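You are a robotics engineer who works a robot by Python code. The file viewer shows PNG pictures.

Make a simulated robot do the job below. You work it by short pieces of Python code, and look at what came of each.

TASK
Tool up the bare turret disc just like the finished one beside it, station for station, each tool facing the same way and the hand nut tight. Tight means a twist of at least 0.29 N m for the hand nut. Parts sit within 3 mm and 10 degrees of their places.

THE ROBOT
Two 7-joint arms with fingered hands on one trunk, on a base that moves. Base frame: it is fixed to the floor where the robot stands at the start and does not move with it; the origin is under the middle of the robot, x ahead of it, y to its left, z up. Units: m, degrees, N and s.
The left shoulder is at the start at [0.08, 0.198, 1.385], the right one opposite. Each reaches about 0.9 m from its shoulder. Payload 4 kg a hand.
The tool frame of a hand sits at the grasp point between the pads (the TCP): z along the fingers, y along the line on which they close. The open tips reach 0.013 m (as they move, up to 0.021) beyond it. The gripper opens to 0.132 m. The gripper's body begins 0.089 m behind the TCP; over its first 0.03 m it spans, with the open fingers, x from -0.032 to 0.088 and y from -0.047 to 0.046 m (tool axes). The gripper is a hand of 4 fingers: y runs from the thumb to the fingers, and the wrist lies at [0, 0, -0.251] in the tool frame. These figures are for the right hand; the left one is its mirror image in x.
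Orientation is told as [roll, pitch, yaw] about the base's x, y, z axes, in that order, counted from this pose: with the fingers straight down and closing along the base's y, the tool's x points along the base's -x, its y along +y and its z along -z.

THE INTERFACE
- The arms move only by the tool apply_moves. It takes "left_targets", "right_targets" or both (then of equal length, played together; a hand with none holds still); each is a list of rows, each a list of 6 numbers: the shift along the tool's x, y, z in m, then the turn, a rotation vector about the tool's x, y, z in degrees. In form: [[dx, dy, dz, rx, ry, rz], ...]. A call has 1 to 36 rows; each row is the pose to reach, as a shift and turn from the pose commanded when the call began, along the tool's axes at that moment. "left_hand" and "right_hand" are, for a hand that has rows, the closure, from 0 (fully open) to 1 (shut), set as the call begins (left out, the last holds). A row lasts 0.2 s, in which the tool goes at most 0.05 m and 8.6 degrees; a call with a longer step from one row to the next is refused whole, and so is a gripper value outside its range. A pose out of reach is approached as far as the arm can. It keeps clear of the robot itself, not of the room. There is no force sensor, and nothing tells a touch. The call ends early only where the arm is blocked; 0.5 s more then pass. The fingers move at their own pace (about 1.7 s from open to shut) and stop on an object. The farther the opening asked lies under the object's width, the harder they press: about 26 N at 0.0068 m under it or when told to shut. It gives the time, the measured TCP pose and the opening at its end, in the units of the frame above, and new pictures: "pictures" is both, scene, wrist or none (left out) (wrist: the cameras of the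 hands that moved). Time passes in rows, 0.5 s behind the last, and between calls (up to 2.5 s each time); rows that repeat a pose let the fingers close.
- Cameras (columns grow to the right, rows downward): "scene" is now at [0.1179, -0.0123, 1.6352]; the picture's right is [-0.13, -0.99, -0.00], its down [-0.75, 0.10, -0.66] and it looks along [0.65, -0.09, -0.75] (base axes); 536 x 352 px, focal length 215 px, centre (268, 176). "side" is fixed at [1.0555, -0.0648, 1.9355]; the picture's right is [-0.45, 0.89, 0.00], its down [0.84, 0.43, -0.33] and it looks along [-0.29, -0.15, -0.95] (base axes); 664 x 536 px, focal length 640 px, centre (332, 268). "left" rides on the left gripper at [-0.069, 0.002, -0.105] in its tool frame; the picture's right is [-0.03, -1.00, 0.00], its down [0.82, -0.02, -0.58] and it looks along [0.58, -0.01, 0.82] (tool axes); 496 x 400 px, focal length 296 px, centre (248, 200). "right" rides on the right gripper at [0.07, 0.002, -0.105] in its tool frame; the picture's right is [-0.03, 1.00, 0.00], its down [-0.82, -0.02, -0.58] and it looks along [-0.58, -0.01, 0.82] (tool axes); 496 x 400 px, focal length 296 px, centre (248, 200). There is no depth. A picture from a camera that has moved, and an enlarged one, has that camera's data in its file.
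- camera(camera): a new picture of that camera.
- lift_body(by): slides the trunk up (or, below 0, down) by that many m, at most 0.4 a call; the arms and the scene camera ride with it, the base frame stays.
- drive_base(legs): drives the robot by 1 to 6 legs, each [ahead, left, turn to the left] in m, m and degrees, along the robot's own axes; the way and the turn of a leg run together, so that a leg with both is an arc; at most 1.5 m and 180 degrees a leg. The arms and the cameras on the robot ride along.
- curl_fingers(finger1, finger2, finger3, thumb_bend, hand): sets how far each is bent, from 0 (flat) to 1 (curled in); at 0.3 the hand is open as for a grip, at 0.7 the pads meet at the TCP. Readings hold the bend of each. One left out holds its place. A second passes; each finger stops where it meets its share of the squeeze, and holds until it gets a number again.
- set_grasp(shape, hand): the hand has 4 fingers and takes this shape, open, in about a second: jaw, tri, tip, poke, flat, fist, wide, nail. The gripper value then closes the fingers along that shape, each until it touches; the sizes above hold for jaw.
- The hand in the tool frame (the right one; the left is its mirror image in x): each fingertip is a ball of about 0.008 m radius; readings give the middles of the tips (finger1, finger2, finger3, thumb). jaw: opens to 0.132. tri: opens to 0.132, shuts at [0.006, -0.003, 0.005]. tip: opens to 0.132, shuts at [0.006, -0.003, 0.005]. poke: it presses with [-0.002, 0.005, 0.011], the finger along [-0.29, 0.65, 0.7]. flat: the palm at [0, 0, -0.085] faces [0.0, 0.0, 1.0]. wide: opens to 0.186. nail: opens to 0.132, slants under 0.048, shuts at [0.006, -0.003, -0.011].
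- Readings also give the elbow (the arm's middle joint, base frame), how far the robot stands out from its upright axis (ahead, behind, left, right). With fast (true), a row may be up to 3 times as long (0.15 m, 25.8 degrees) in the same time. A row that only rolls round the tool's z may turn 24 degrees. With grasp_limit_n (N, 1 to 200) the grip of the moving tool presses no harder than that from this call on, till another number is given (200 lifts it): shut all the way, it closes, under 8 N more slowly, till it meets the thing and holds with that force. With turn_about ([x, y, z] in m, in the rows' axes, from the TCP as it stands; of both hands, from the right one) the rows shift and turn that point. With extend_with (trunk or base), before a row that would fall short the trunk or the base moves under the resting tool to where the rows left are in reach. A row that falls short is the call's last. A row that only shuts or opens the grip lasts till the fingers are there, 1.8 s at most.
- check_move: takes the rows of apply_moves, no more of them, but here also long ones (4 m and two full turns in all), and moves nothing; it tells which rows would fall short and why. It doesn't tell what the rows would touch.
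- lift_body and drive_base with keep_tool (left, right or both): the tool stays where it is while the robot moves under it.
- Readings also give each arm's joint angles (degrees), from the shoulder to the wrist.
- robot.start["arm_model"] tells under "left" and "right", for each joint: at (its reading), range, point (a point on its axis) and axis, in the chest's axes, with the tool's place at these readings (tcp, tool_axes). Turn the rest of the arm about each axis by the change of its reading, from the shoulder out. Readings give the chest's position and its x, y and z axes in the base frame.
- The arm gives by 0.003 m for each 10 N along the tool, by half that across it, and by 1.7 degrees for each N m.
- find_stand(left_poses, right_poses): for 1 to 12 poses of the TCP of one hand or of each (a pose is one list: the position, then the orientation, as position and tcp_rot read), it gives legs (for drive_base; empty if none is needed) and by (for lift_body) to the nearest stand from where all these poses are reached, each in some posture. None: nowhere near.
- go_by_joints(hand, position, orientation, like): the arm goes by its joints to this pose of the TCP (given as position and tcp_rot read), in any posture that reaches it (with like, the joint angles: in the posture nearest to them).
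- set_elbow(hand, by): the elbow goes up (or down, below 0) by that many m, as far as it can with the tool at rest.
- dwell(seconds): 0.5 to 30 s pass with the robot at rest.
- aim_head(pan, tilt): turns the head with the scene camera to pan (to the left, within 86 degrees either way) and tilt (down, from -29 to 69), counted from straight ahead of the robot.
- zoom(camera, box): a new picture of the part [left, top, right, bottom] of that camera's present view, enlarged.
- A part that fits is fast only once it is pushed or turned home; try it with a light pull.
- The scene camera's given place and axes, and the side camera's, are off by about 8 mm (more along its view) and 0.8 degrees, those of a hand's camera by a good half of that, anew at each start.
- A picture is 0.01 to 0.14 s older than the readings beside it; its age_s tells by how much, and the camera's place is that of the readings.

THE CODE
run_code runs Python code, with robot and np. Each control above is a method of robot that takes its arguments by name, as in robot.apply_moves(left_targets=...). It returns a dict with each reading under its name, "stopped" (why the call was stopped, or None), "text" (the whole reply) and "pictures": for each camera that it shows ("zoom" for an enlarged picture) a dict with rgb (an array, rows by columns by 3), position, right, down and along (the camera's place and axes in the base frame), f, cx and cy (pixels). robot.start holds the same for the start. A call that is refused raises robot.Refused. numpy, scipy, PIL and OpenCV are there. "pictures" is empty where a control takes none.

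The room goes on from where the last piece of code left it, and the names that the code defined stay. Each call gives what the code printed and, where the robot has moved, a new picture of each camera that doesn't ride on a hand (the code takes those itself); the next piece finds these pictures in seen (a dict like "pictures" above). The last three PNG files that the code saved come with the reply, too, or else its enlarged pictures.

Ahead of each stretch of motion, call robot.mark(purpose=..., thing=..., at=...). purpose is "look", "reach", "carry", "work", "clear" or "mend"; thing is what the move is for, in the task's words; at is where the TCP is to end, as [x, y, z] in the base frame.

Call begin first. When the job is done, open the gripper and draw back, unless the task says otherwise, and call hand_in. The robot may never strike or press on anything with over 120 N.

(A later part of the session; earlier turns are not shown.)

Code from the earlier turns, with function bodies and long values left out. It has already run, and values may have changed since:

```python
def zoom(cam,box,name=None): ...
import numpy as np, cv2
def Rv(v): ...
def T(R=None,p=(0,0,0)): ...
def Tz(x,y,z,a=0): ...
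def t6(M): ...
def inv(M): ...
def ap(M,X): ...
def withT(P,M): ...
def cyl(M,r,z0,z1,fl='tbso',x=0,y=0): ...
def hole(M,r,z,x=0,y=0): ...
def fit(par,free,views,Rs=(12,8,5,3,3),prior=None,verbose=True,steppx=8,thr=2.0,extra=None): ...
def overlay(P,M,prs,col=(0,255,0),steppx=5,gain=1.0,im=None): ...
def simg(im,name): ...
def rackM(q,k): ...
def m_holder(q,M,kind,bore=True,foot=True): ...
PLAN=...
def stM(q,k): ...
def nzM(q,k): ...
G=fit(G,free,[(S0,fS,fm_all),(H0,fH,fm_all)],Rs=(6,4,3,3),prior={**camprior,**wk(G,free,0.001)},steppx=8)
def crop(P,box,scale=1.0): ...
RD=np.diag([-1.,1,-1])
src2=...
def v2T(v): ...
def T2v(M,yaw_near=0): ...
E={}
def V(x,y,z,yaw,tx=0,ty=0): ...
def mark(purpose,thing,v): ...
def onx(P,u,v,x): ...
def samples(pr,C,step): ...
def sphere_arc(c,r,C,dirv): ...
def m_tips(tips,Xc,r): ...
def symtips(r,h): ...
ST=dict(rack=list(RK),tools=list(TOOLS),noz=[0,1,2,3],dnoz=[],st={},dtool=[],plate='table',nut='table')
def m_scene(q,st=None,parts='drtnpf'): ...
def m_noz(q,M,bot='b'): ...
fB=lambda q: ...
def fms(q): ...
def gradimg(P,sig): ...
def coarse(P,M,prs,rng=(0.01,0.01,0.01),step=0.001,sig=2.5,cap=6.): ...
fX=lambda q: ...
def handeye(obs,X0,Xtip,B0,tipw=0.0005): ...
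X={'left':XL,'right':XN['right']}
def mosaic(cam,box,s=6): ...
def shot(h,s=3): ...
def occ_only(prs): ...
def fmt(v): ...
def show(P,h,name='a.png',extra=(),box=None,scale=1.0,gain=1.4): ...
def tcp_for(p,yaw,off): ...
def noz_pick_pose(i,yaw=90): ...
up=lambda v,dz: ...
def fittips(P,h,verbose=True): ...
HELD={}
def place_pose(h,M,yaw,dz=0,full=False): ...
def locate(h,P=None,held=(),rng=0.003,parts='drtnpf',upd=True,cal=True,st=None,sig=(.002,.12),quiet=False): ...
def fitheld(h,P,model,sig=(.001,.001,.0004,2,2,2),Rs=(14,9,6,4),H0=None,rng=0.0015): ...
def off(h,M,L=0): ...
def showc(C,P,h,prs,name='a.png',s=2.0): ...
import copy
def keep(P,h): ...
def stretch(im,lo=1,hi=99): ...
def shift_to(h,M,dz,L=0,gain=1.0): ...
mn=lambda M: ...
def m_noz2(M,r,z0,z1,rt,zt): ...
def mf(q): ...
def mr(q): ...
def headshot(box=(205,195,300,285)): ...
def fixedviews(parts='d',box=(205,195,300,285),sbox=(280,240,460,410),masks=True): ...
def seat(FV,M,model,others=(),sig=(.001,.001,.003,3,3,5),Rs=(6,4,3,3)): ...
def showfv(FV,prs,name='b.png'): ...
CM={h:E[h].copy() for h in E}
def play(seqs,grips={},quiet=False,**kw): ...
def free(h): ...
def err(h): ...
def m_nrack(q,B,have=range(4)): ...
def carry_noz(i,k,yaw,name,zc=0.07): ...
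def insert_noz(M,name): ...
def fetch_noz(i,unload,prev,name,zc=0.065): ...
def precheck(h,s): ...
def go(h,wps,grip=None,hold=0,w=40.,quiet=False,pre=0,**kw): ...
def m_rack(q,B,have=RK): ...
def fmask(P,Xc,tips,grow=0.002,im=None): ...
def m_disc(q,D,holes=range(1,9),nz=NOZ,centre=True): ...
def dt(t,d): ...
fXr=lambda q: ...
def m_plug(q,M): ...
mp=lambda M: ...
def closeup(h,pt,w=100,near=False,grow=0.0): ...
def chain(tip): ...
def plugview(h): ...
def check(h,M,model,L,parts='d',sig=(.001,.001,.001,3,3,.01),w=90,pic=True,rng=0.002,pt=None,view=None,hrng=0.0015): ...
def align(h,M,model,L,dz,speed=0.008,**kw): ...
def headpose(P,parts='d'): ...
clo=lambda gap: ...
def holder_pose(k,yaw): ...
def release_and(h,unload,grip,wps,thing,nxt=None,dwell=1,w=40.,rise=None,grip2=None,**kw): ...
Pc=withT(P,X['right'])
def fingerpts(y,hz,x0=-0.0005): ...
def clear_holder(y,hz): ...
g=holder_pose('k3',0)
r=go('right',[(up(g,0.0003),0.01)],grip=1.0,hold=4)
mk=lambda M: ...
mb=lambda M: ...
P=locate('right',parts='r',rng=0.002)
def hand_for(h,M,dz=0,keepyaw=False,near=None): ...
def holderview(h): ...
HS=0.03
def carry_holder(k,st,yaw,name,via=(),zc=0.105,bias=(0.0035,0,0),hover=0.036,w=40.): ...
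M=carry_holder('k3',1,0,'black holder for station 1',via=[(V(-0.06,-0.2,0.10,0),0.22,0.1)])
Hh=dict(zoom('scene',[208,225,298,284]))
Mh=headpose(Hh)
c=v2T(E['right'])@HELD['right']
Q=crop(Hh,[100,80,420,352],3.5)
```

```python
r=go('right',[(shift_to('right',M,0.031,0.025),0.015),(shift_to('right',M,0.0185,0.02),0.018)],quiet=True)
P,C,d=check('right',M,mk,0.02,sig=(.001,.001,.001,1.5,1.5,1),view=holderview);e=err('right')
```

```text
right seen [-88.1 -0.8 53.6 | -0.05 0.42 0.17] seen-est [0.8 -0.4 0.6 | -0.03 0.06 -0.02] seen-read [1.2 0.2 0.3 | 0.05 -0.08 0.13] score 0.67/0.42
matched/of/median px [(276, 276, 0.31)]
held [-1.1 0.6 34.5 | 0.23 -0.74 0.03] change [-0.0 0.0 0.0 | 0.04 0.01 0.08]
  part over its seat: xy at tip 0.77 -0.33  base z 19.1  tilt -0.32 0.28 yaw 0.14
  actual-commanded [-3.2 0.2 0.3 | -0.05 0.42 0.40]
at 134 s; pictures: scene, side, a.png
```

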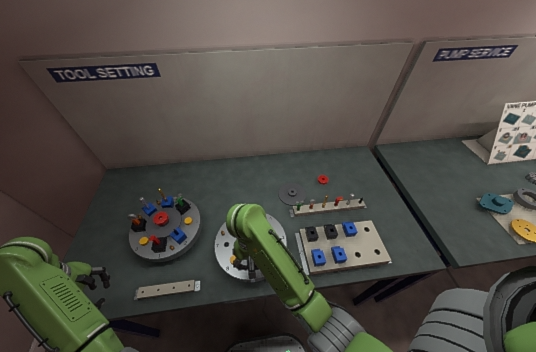

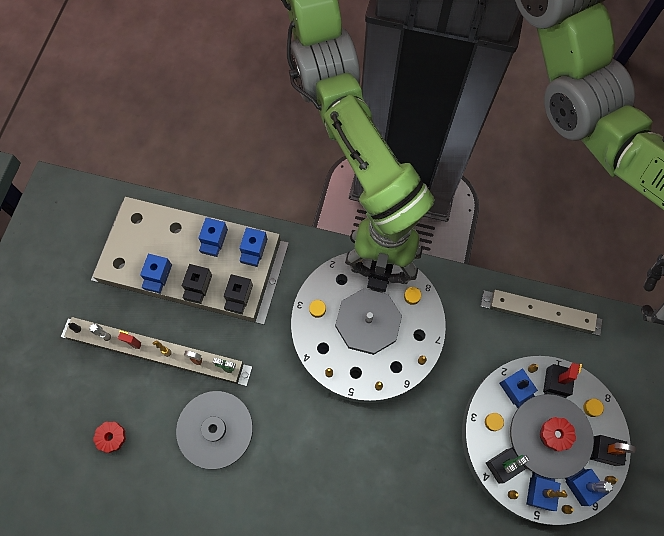

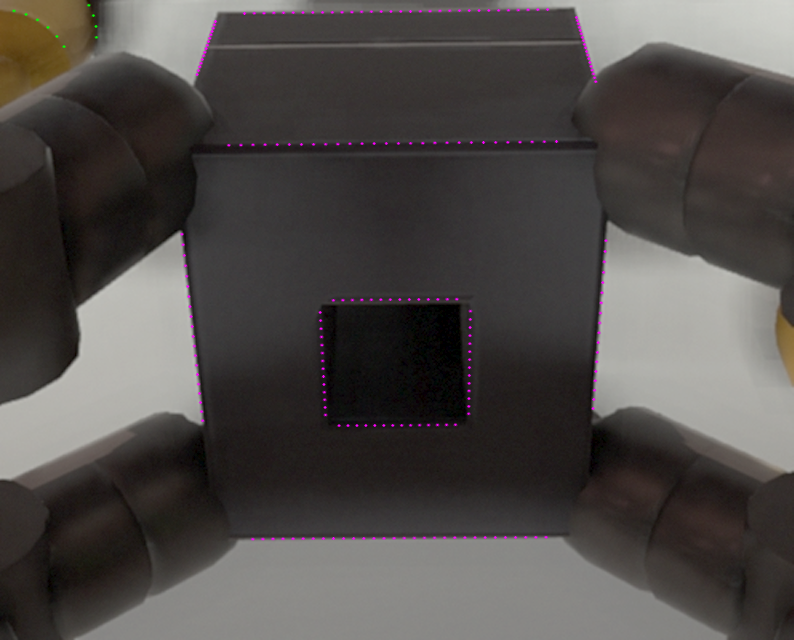

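```python
def seat_holder(M,model,name,z1=0.0085):
    a=shift_to('right',M,0.017,0.015);b=shift_to('right',M,z1,0.015)
    e0=E['right']-CM['right']
    r=go('right',[(a,0.008),(b,0.018)],quiet=True)
    P,C,d=check('right',M,model,0.015,sig=(.001,.001,.001,1.5,1.5,1),view=holderview);e=err('right')
    c=v2T(E['right'])@HELD['right']
    if c[2,3]<z1+0.002:
        r=go('right',[(shift_to('right',M,-0.0015,0),0.018)],quiet=True)
        P,C,d=check('right',M,model,0,sig=(.001,.001,.001,1.5,1.5,1),view=holderview,rng=0.003);e=err('right')
        show(P,'right','b.png',scale=0.7)
seat_holder(M,mk,'black holder for station 1')
```

```text
right seen [-88.8 -0.9 42.7 | 0.01 0.31 0.19] seen-est [0.1 -0.4 -0.3 | 0.05 -0.11 0.02] seen-read [1.3 -1.0 -0.2 | 0.01 0.11 0.05] score 0.67/0.46
matched/of/median px [(277, 277, 0.32)]
held [-1.3 0.7 34.6 | 0.19 -1.03 0.04] change [-0.2 0.0 0.1 | 0.04 -0.29 -0.01]
  part over its seat: xy at tip 0.47 -0.30  base z 8.1  tilt -0.72 0.18 yaw 0.15
  actual-commanded [-3.3 -0.2 -0.1 | 0.01 0.31 0.42]
right seen [-88.9 -0.9 34.3 | 0.02 0.26 0.19] seen-est [0.2 -0.2 1.2 | 0.02 -0.05 0.01] seen-read [0.6 -0.0 0.4 | 0.02 0.06 0.06] score 0.66/0.33
matched/of/median px [(268, 270, 0.6)]
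held [-0.1 1.2 32.5 | -1.25 -0.55 -0.38] change [1.2 0.6 -2.1 | 1.44 0.48 0.41]
  part over its seat: xy at tip -0.97 0.34  base z 1.8  tilt -0.28 -1.27 yaw 0.57
  actual-commanded [-3.1 -0.4 1.1 | 0.02 0.26 0.43]
at 136 s; pictures: scene, side, a.png, b.png
```

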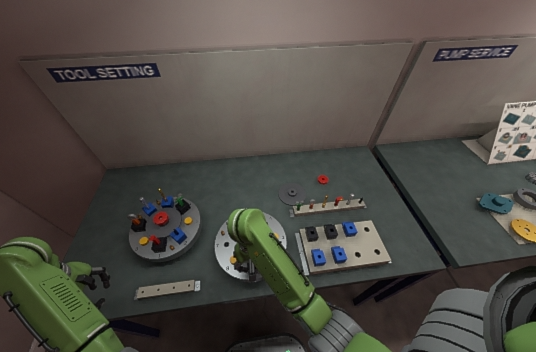

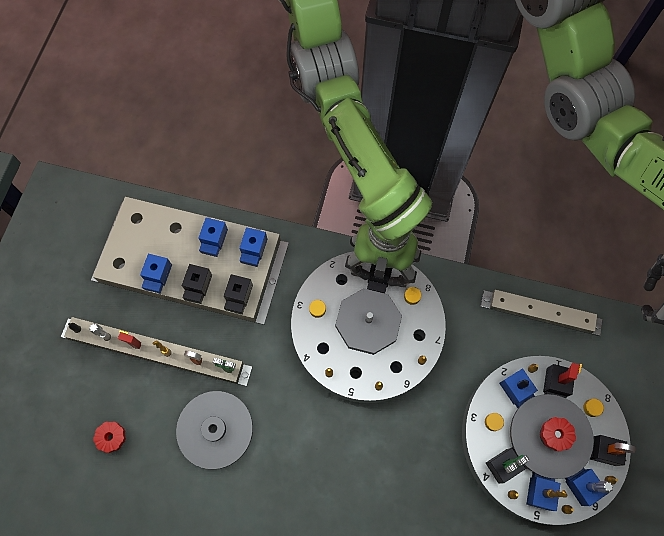

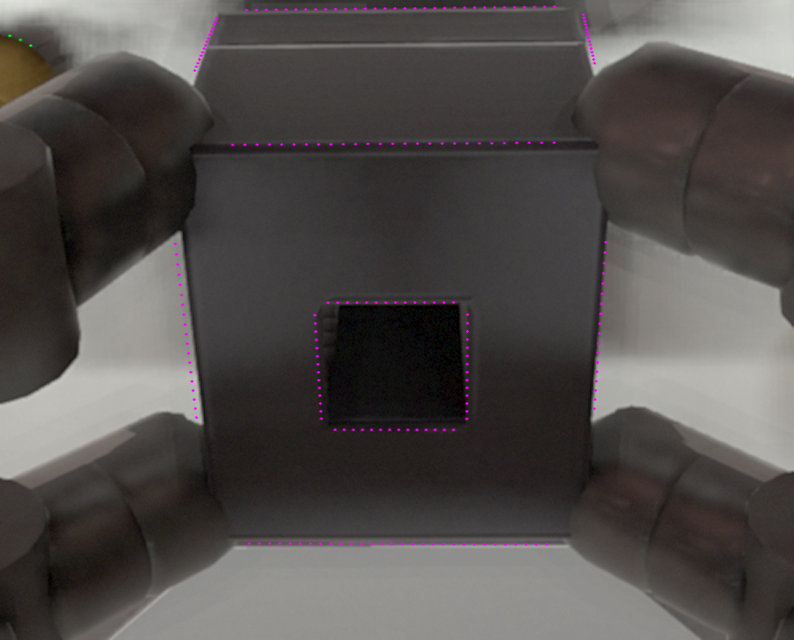

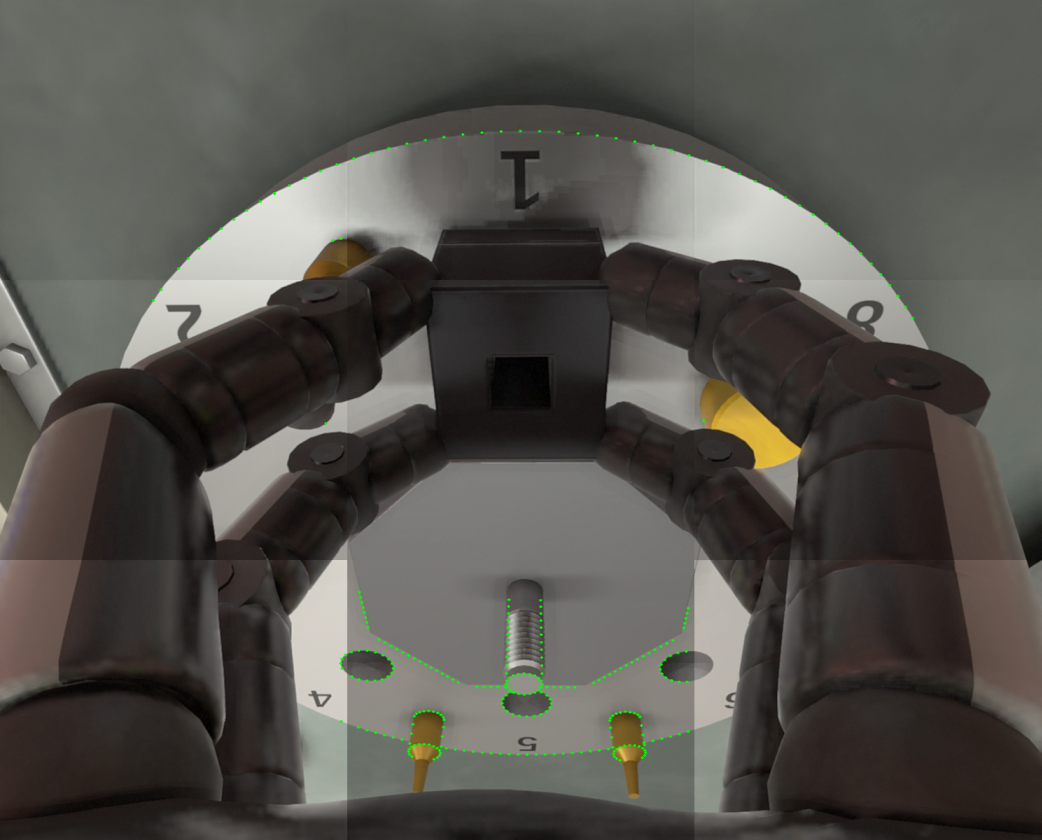

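```python
def fitheld(h,P,model,sig=(.001,.001,.0004,2,2,2),Rs=(10,6,4,3),H0=None,rng=0.0015):
    H0=HELD[h] if H0 is None else H0
    d=np.zeros(3)
    if rng>0: d,s,sm=coarse(P,X[h],model(H0),(rng,rng,0),0.00025)
    else: Rs=(4,3,3)
    q=fit(dict(e=np.r_[d,0,0,0]),['e'],[(P,lambda q:X[h],lambda q:model(T(None,q['e'][:3])@H0@T(Rv(q['e'][3:]))))],Rs=Rs,steppx=5,thr=1.2,prior={'e':(np.zeros(6),np.array(sig)/1.5)},verbose=0.5)
    H=T(None,q['e'][:3])@H0@T(Rv(q['e'][3:]));print('held',fmt(t6(H@T(RD))),'change',fmt(q['e']));return H
def seat_holder(M,model,name,z1=0.0085):
    a=shift_to('right',M,0.017,0.015);b=shift_to('right',M,z1,0.015)
    r=go('right',[(a,0.012),(b,0.018)],quiet=True)
    P,C,d=check('right',M,model,0.015,sig=(.001,.001,.001,1.5,1.5,1),view=holderview,hrng=0);e=err('right')
    c=v2T(E['right'])@HELD['right']
    if c[2,3]<z1+0.002:
        r=go('right',[(shift_to('right',M,-0.0015,0),0.018)],quiet=True)
        P,C,d=check('right',M,model,0,sig=(.001,.001,.001,1.5,1.5,1),view=holderview,rng=0.003,hrng=0);e=err('right')
        show(P,'right','b.png',scale=0.6)
def others(k):
    st=copy.deepcopy(ST);st['st']={j:d for j,d in st['st'].items() if j!=k};return m_scene(G,st,'d')[1:]
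def fetch_holder(k,yaw,prevst,prev,name,unload=0.0013,via=(),zc=0.062,w=40.):
    ST['st'][prevst]=np.zeros(6);g=holder_pose(k,yaw)
    r=release_and('right',unload,clo(0.040),lambda v:[(V(v[0],v[1],zc+0.01,v[5]),0.15,0.015)]+list(via)+[(V(g[0],g[1],zc-0.01,yaw),0.22,0.02),(up(g,0.013),0.08)],prev,('reach',name,g),dwell=2,rise=0.010,grip2=clo(0.046),w=w)
    P=locate('right',parts='r',rng=0.005);keep(P,'right');err('right');show(P,'right',scale=0.6)
    FV=fixedviews();ST['st'][prevst]=seat(FV,stM(G,prevst),mk if PLAN[prevst][0]=='k' else mb,others(prevst),sig=(.001,.001,.002,2,2,3));showfv(FV,m_scene(G,parts='d'))
def grip_holder(k,yaw):
    g=holder_pose(k,yaw);g[3:5]=E['right'][3:5]
    assert np.abs(E['right'][:2]-g[:2]).max()<0.006
    r=go('right',[(up(g,0.008),0.02),(g,0.03)],quiet=True)
    P=locate('right',parts='r',rng=0.002,quiet=True);keep(P,'right');d=E['right']-g;print('to grasp',fmt(d))
    t=E['right'].copy();t[:3]-=0.6*d[:3]
    r=go('right',[(t,0.01)] if np.abs(d[:3]).max()>0.0007 else [],grip=1.0,hold=4,quiet=True);print(r['right_fingertips'])
    P=locate('right',parts='r',rng=0.002,quiet=True);keep(P,'right');err('right')
    HELD['right']=inv(P['A'])@rackM(G,k);print('held',fmt(t6(HELD['right']@T(RD))))
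    assert np.abs(np.array(r['right_fingertips'])[:,1]).min()>0.020
fetch_holder('b3',0,1,'black holder for station 1','blue holder for station 2')
```

```text
t=141.3 right read(B) [  -5.2 -378.8   23.3] [-0.    0.3   0.14] est [  -0.5 -379.6   23. ] [0. 0. 0.] gap 0.0462 stopped None q [26.2, -2.8, 38.3, 70.9, 129.1, 135.6, 13.0] chest z 1.4053
matched/of/median px [(409, 411, 0.35)]
right seen [-2.4 -379.3 22.1 | 0.10 0.19 0.27] seen-est [-1.9 0.3 -0.9 | 0.10 0.19 0.27] seen-read [2.8 -0.5 -1.2 | 0.10 -0.11 0.13] score 0.69/0.21
  actual-commanded [-1.9 0.3 -0.9 | 0.10 0.19 0.27]
matched/of/median px [(744, 744, 0.31)]
matched/of/median px [(1182, 1196, 0.23)]
matched/of/median px [(181, 181, 0.3), (416, 416, 0.15)]
  off its seat by [0.1 -0.0 0.8 | 0.09 -0.34 0.12]
at 141 s; pictures: scene, side, a.png, b.png
```

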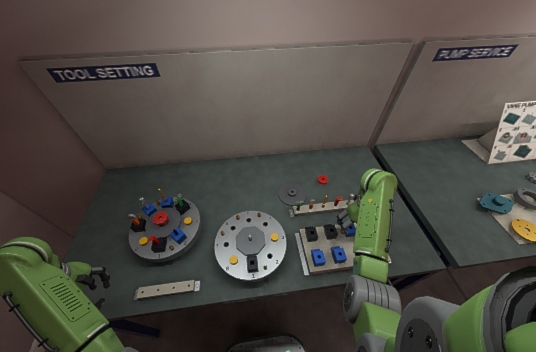

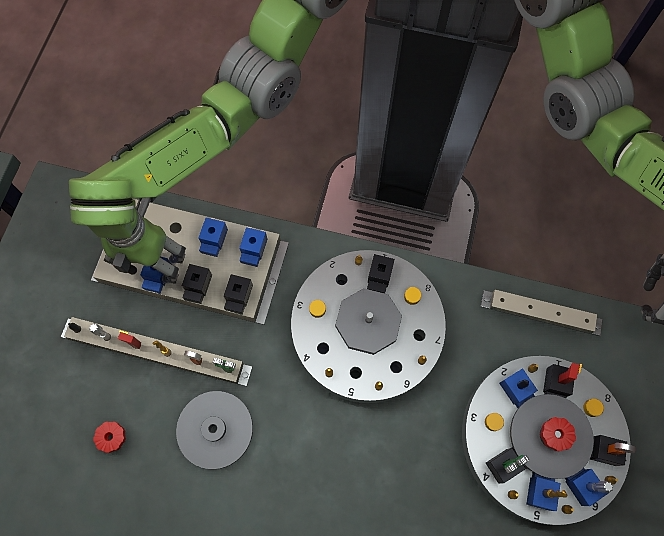

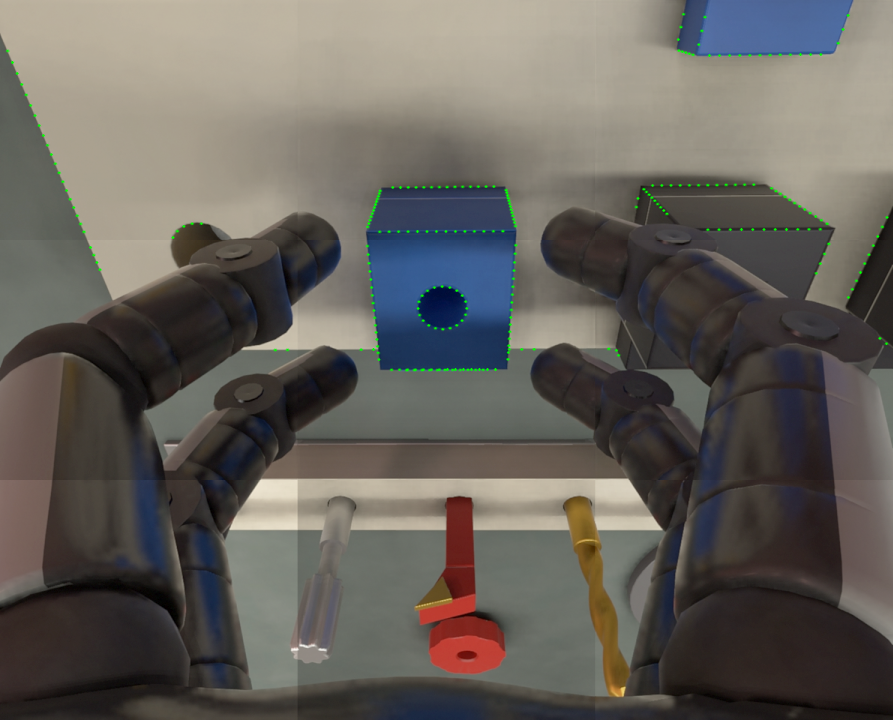

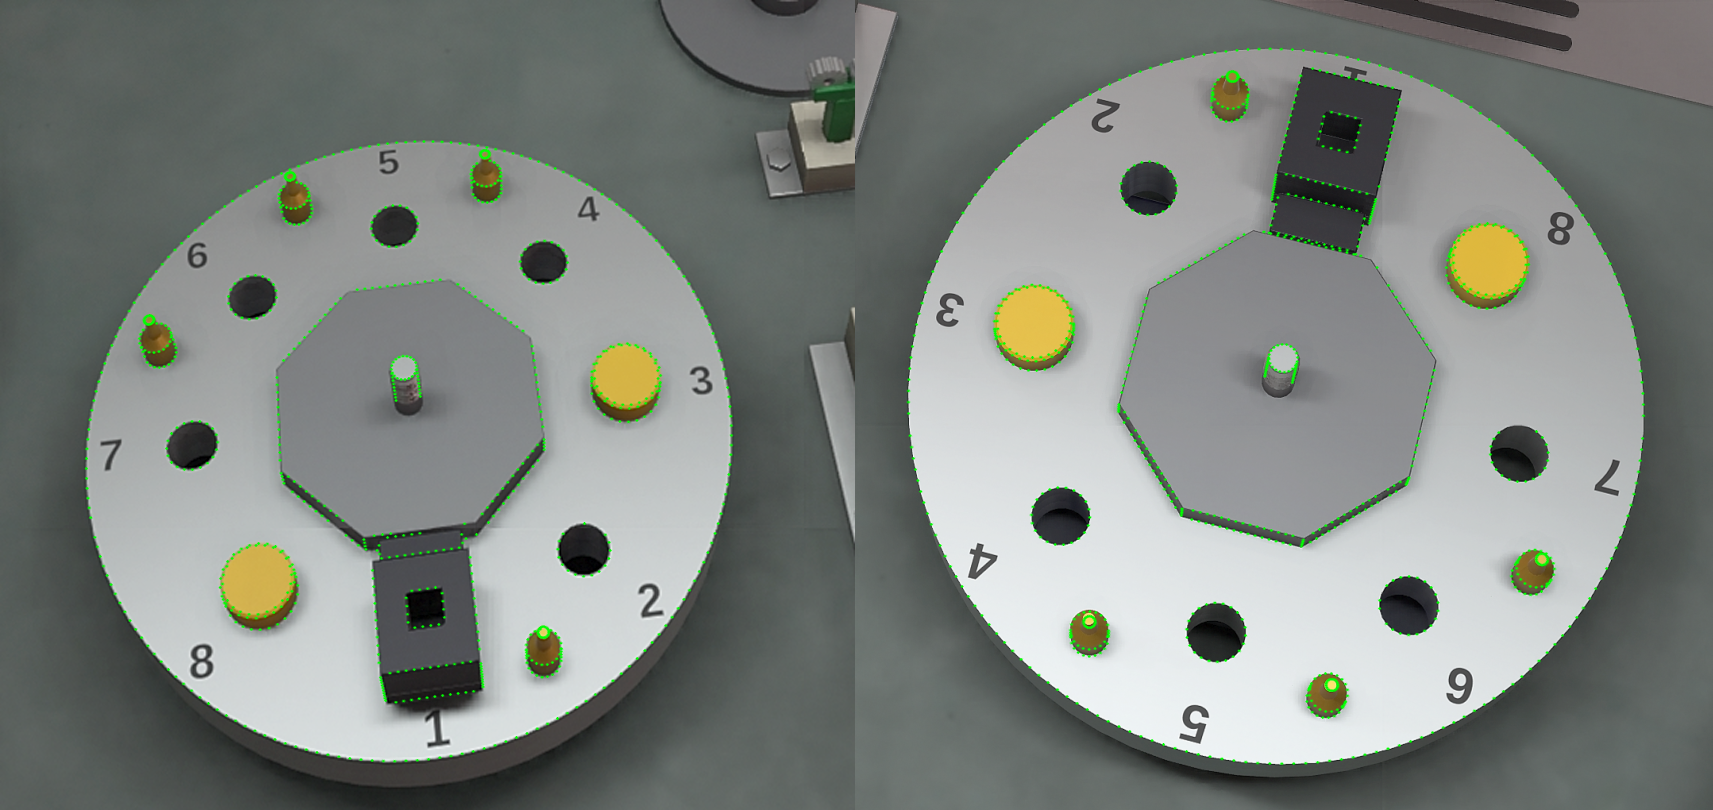

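```python
grip_holder('b3',0)
M=carry_holder('b3',2,45,'blue holder for station 2',bias=(0.0033,0,0),hover=0.032,zc=0.10)
```

```text
right seen [0.2 -378.8 10.7 | 0.07 0.22 0.28] seen-est [0.7 0.8 0.7 | -0.03 0.04 0.28] seen-read [3.7 2.0 -0.6 | 0.07 -0.08 0.15] score 0.69/0.33
to grasp [0.7 0.8 0.7 | -0.03 0.04 0.28]
[[0.0186, 0.0234, 0.0055], [-0.0183, 0.0219, 0.0047], [-0.0179, -0.0232, 0.0035], [0.0188, -0.0227, 0.0046]]
right seen [-0.1 -379.3 9.4 | 0.24 0.30 0.32] seen-est [0.1 -0.1 -0.8 | 0.17 0.08 0.04] seen-read [2.1 1.0 -0.3 | 0.14 0.00 0.18] score 0.71/0.35
  actual-commanded [-1.1 1.0 -1.1 | 0.24 0.30 0.59]
held [-0.3 -0.4 34.4 | 0.24 -0.30 0.31]
t=148.9 right read(B) [-64.2 -62.1  66.6] [-0.07  0.21 45.44] est [-59.1 -62.   66.4] [ 0.    0.   45.31] gap 0.0316 stopped None q [-22.3, -22.4, 52.7, 84.1, 116.0, 152.5, 3.0] chest z 1.4054
[[0.0186, 0.0234, 0.0055], [-0.0183, 0.0219, 0.0047], [-0.0179, -0.0232, 0.0035], [0.0187, -0.022, 0.0053]]
right seen [-62.9 -62.4 65.5 | -0.18 0.23 45.50] seen-est [-3.8 -0.3 -1.0 | -0.18 0.23 0.18] seen-read [1.3 -0.2 -1.1 | -0.11 0.02 0.06] score 0.66/0.28
matched/of/median px [(256, 256, 0.2)]
held [-0.5 -0.4 34.7 | 0.28 -0.92 0.33] change [-0.2 0.0 0.2 | -0.04 -0.62 -0.02]
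  part over its seat: xy at tip 0.09 -0.07  base z 30.8  tilt -0.61 -0.27 yaw 0.17
  actual-commanded [-3.8 -0.3 -1.0 | -0.18 0.23 0.18]
at 149 s; pictures: scene, side, a.png, b.png
```

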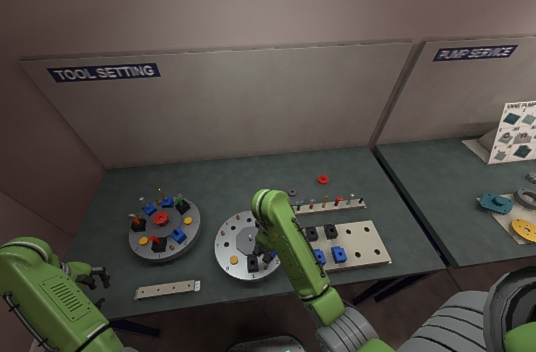

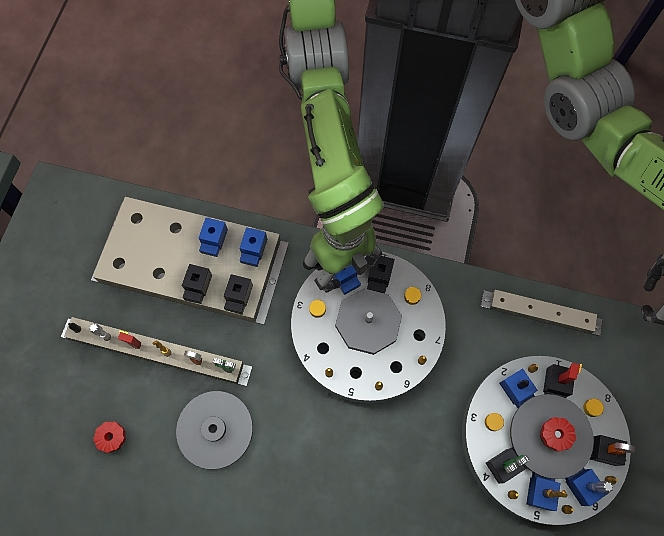

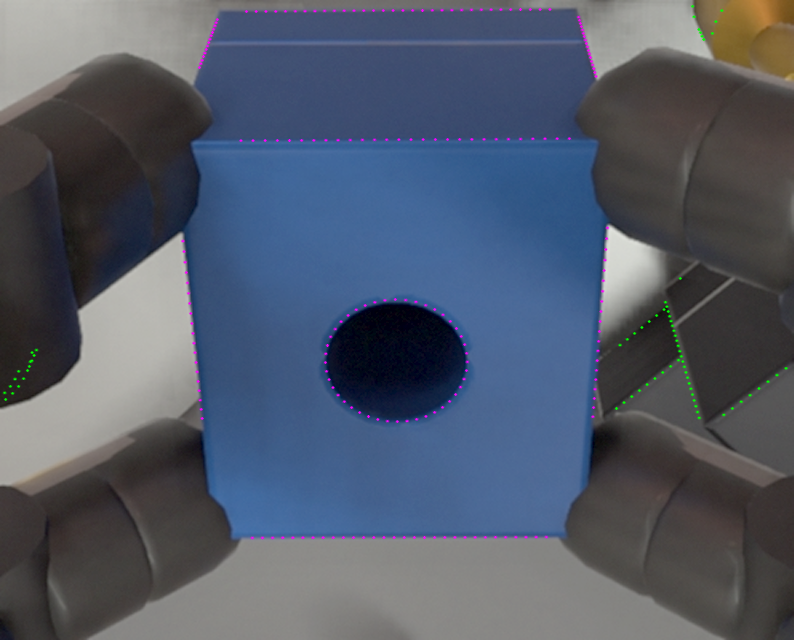

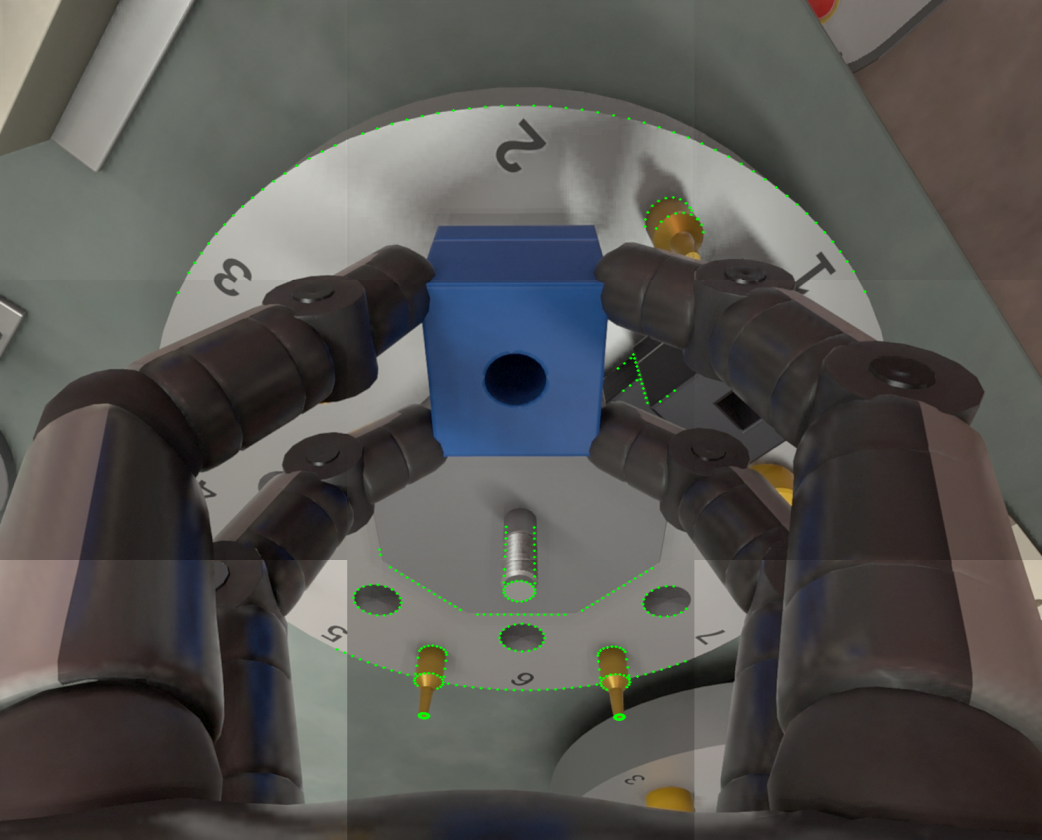

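```python
def seat_holder(M,model,name,z1=0.0115):
    c=v2T(E['right'])@HELD['right'];z0=c[2,3]
    a=shift_to('right',M,z0-0.005,0.02);b=shift_to('right',M,z1,0.015)
    r=go('right',[(a,0.015),(b,0.022)],quiet=True)
    P,C,d=check('right',M,model,0.015,sig=(.001,.001,.001,1.5,1.5,1),view=holderview,hrng=0);e=err('right')
    c=v2T(E['right'])@HELD['right']
    if c[2,3]<z1+0.002:
        r=go('right',[(shift_to('right',M,-0.0015,0),0.02)],quiet=True)
        P,C,d=check('right',M,model,0,sig=(.001,.001,.001,1.5,1.5,1),view=holderview,rng=0.003,hrng=0);e=err('right')
        show(P,'right','b.png',scale=0.6)
seat_holder(M,mb,'blue holder for station 2')
```

```text
right seen [-62.2 -62.3 46.8 | -0.12 0.29 45.49] seen-est [0.6 -0.1 0.6 | 0.06 0.06 -0.01] seen-read [1.5 0.6 -0.2 | -0.12 0.01 0.05] score 0.65/0.44
matched/of/median px [(263, 263, 0.17)]
held [-0.8 -0.3 34.8 | -0.02 -1.08 0.12] change [-0.3 0.1 0.1 | 0.30 -0.16 0.21]
  part over its seat: xy at tip 0.69 0.34  base z 12.0  tilt -0.46 -0.66 yaw 0.37
  actual-commanded [-3.2 -0.5 -0.4 | -0.12 0.29 0.17]
right seen [-62.7 -62.0 34.7 | -0.21 0.16 45.45] seen-est [0.0 0.5 1.3 | -0.09 -0.13 -0.04] seen-read [0.8 0.3 0.3 | -0.07 0.02 0.01] score 0.63/0.32
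matched/of/median px [(259, 259, 0.35)]
held [-0.7 -0.5 34.4 | -0.07 -1.05 0.20] change [0.1 -0.2 -0.5 | 0.06 0.03 -0.08]
  part over its seat: xy at tip 0.14 0.23  base z 0.3  tilt -0.53 -0.59 yaw 0.25
  actual-commanded [-3.3 -0.0 1.0 | -0.21 0.16 0.14]
at 152 s; pictures: scene, side, a.png, b.png
```

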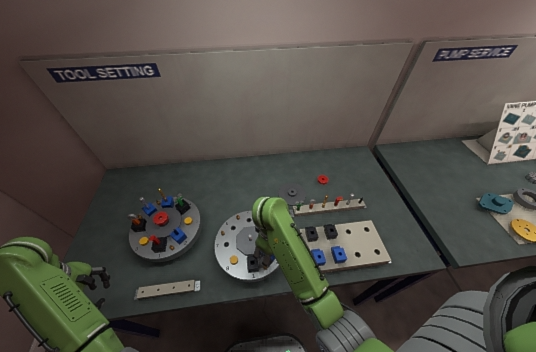

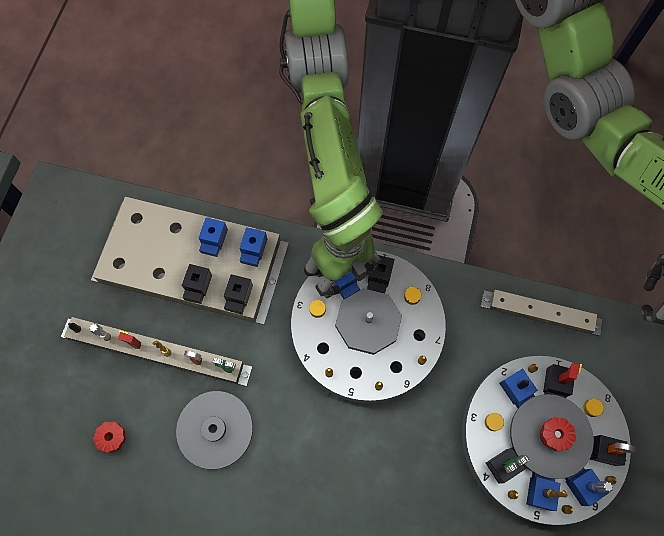

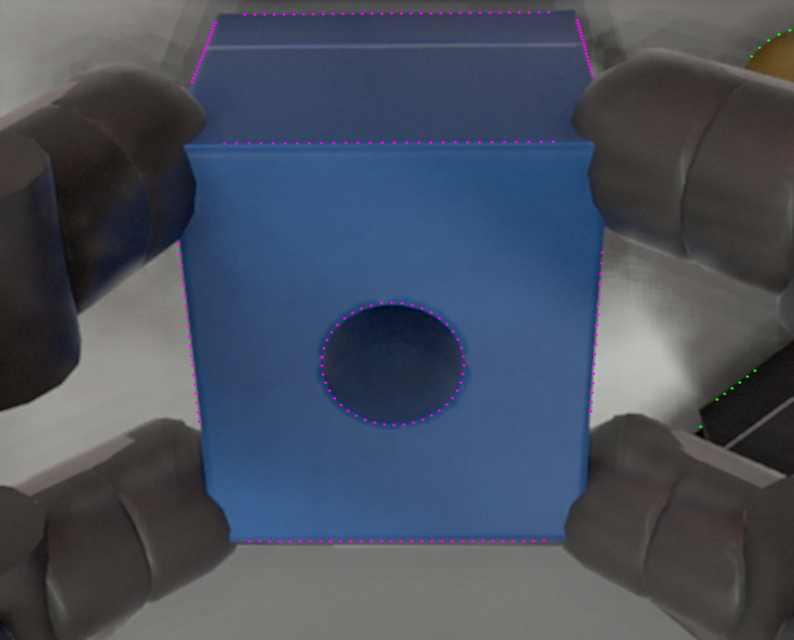

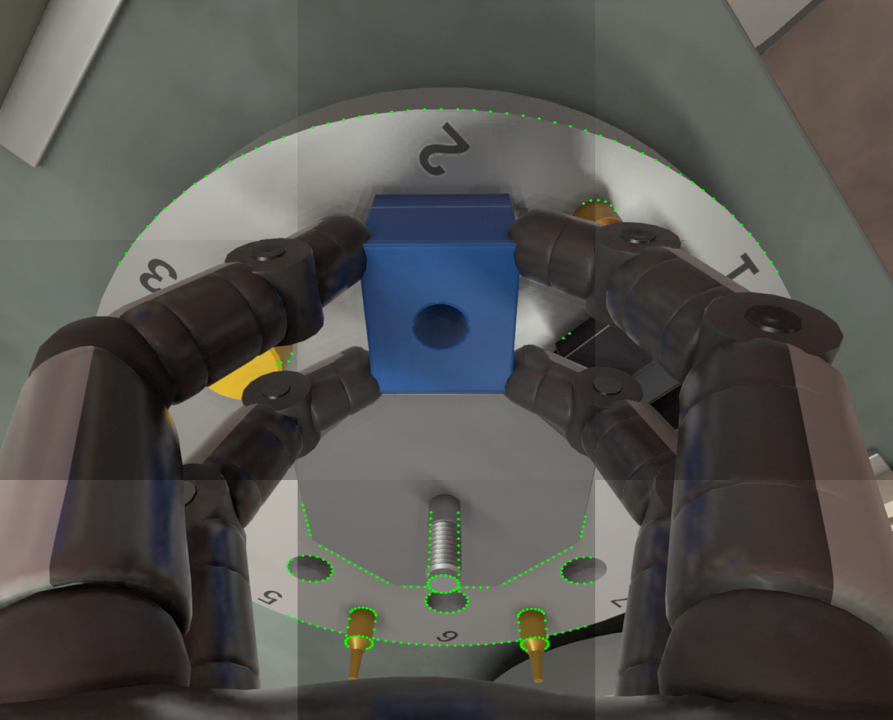

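```python
fetch_holder('b2',0,2,'blue holder for station 2','blue holder for station 5',unload=0.0015)
```

```text
t=156.1 right read(B) [ -94.3 -305.3   22.8] [-0.    0.2   0.34] est [ -90.4 -304.7   23. ] [0. 0. 0.] gap 0.0458 stopped None q [21.2, -24.5, 40.4, 94.5, 123.5, 143.4, 12.2] chest z 1.4062
matched/of/median px [(597, 598, 0.43)]
right seen [-92.3 -304.9 23.5 | 0.02 0.22 0.31] seen-est [-1.9 -0.2 0.5 | 0.02 0.22 0.31] seen-read [2.0 0.4 0.7 | 0.02 0.02 -0.02] score 0.72/0.26
  actual-commanded [-1.9 -0.2 0.5 | 0.02 0.22 0.31]
matched/of/median px [(795, 800, 0.28)]
matched/of/median px [(1348, 1362, 0.23)]
matched/of/median px [(207, 209, 0.27), (531, 533, 0.13)]
  off its seat by [0.1 0.0 0.2 | -0.05 -0.10 0.31]
at 156 s; pictures: scene, side, a.png, b.png
```

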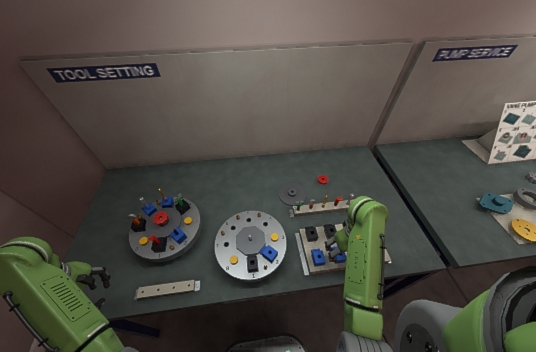

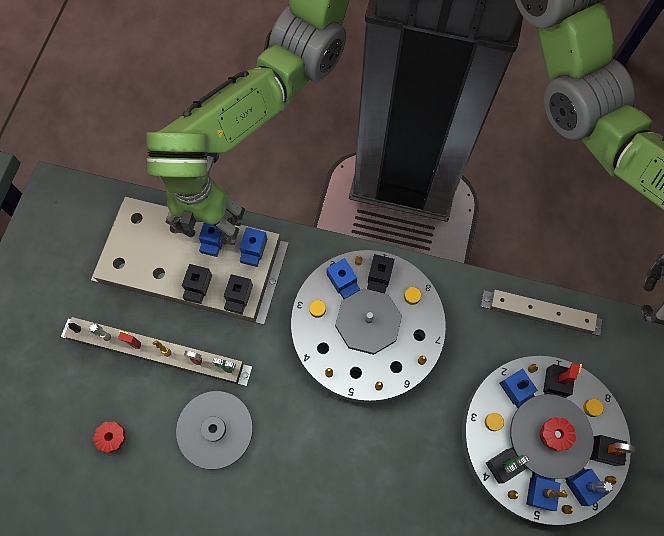

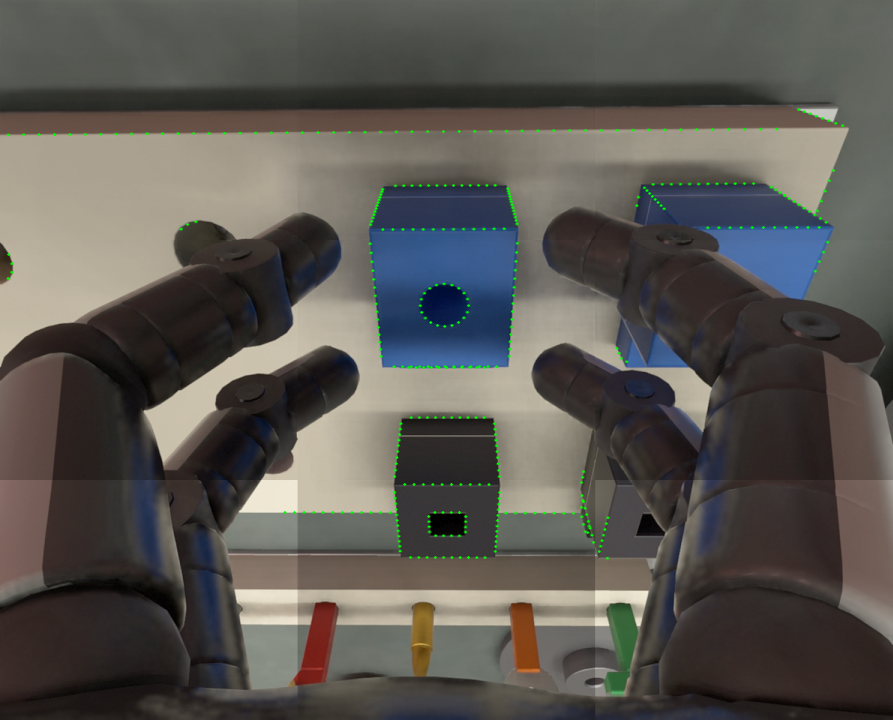

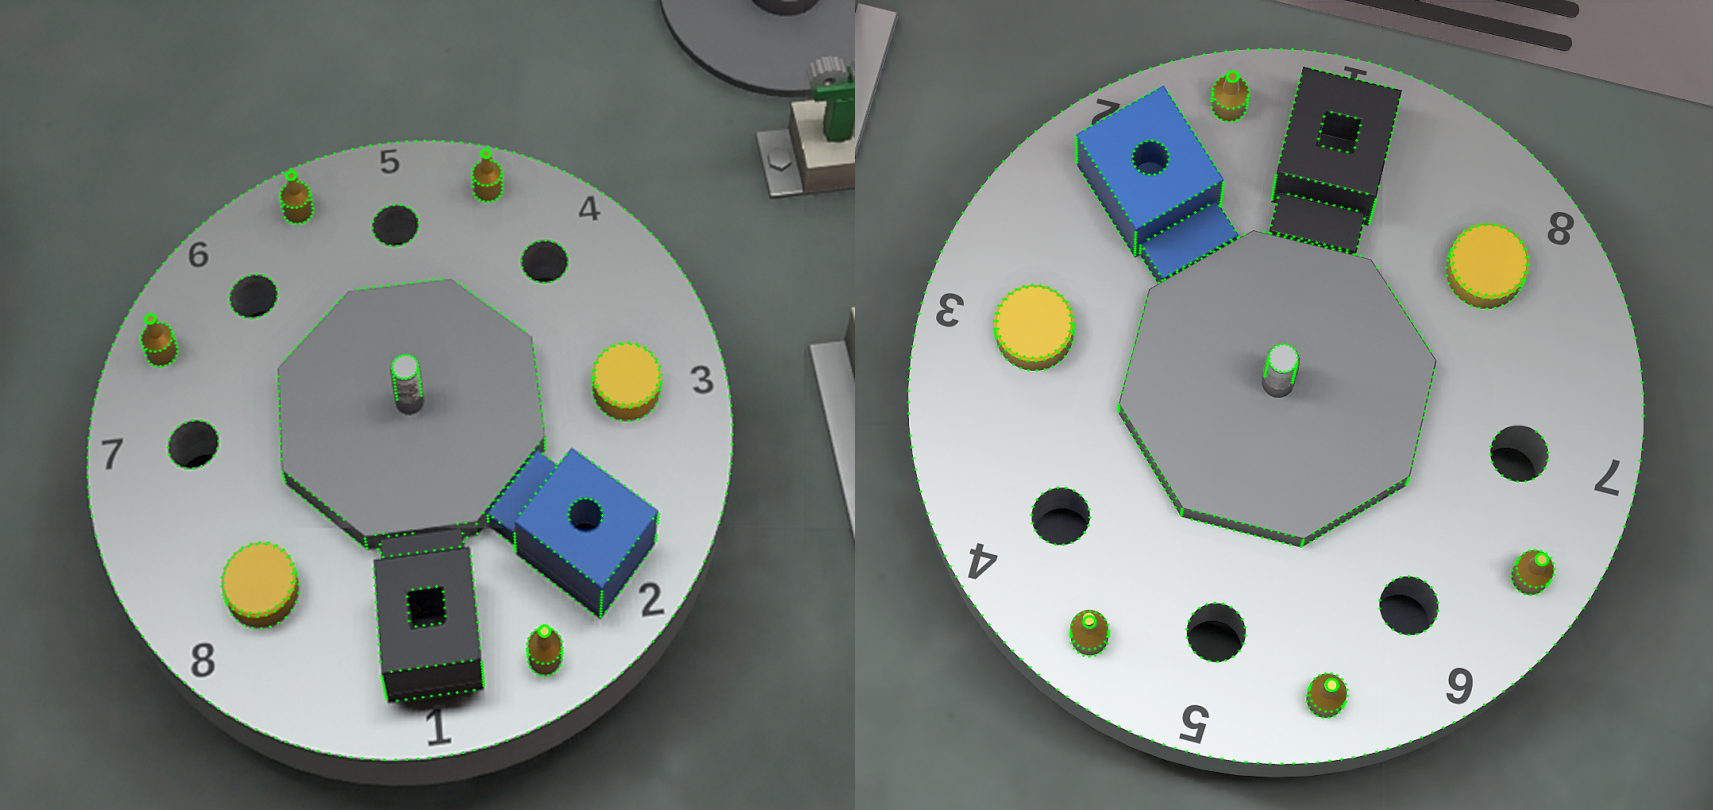

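```python
def rows_of(v0,vs):
    Mi=inv(v2T(v0));out=[];prev=np.zeros(3)
    for v in vs:
        t=t6(Mi@v2T(v));a=np.linalg.norm(t[3:])
        if a>1:
            alt=t[3:]*(a-360)/a
            if np.linalg.norm(alt-prev)<np.linalg.norm(t[3:]-prev): t[3:]=alt
        prev=t[3:].copy();out.append([round(float(x),6) for x in t])
    return out
s2=src2[src2.index('def play('):src2.index('def go(')].replace('def play(','def _play(').replace('>176','>300');exec(s2)
grip_holder('b2',0)
M=carry_holder('b2',5,180,'blue holder for station 5',bias=(0.0035,0,0),hover=0.031,zc=0.105,w=42.)
```

```text
right seen [-90.5 -305.1 9.1 | 0.01 0.25 -0.22] seen-est [-0.0 -0.5 -0.9 | -0.01 0.03 -0.22] seen-read [2.8 0.2 -0.6 | 0.00 -0.05 0.04] score 0.72/0.38
to grasp [-0.0 -0.5 -0.9 | -0.01 0.03 -0.22]
[[0.018, 0.0235, 0.005], [-0.0176, 0.0231, 0.0039], [-0.0178, -0.0221, 0.0043], [0.0194, -0.022, 0.0045]]
right seen [-90.3 -304.6 9.0 | 0.11 0.31 -0.16] seen-est [0.2 0.3 -0.6 | 0.11 0.06 0.06] seen-read [3.2 0.4 -0.6 | 0.01 0.01 0.10] score 0.69/0.39
  actual-commanded [-1.8 -0.4 -1.0 | 0.11 0.31 0.16]
held [-0.5 -0.2 34.0 | 0.11 -0.31 -0.16]
t=166.8 right read(B) [88.   1.4 64.9] [ -0.1    0.3  179.94] est [91.8 -0.1 65. ] [  0.     0.   179.84] gap 0.0318 stopped None q [-22.3, 11.7, 53.3, 34.3, 137.1, 123.4, -110.4] chest z 1.4055
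[[0.018, 0.0235, 0.005], [-0.0176, 0.0231, 0.0039], [-0.0178, -0.0221, 0.0043], [0.0176, -0.0225, 0.0046]]
right seen [88.9 1.3 64.8 | -0.16 0.24 179.87] seen-est [-2.9 1.4 -0.2 | -0.16 0.24 0.03] seen-read [0.9 -0.0 -0.1 | -0.06 -0.06 -0.07] score 0.69/0.29
matched/of/median px [(260, 260, 0.14)]
held [-0.7 0.2 34.2 | 0.36 -0.53 -0.15] change [-0.1 0.3 0.2 | -0.25 -0.22 -0.01]
  part over its seat: xy at tip -0.23 1.18  base z 30.6  tilt 0.77 -0.20 yaw 0.01
  actual-commanded [-2.9 1.4 -0.2 | -0.16 0.24 0.03]
at 167 s; pictures: scene, side, a.png, b.png
```

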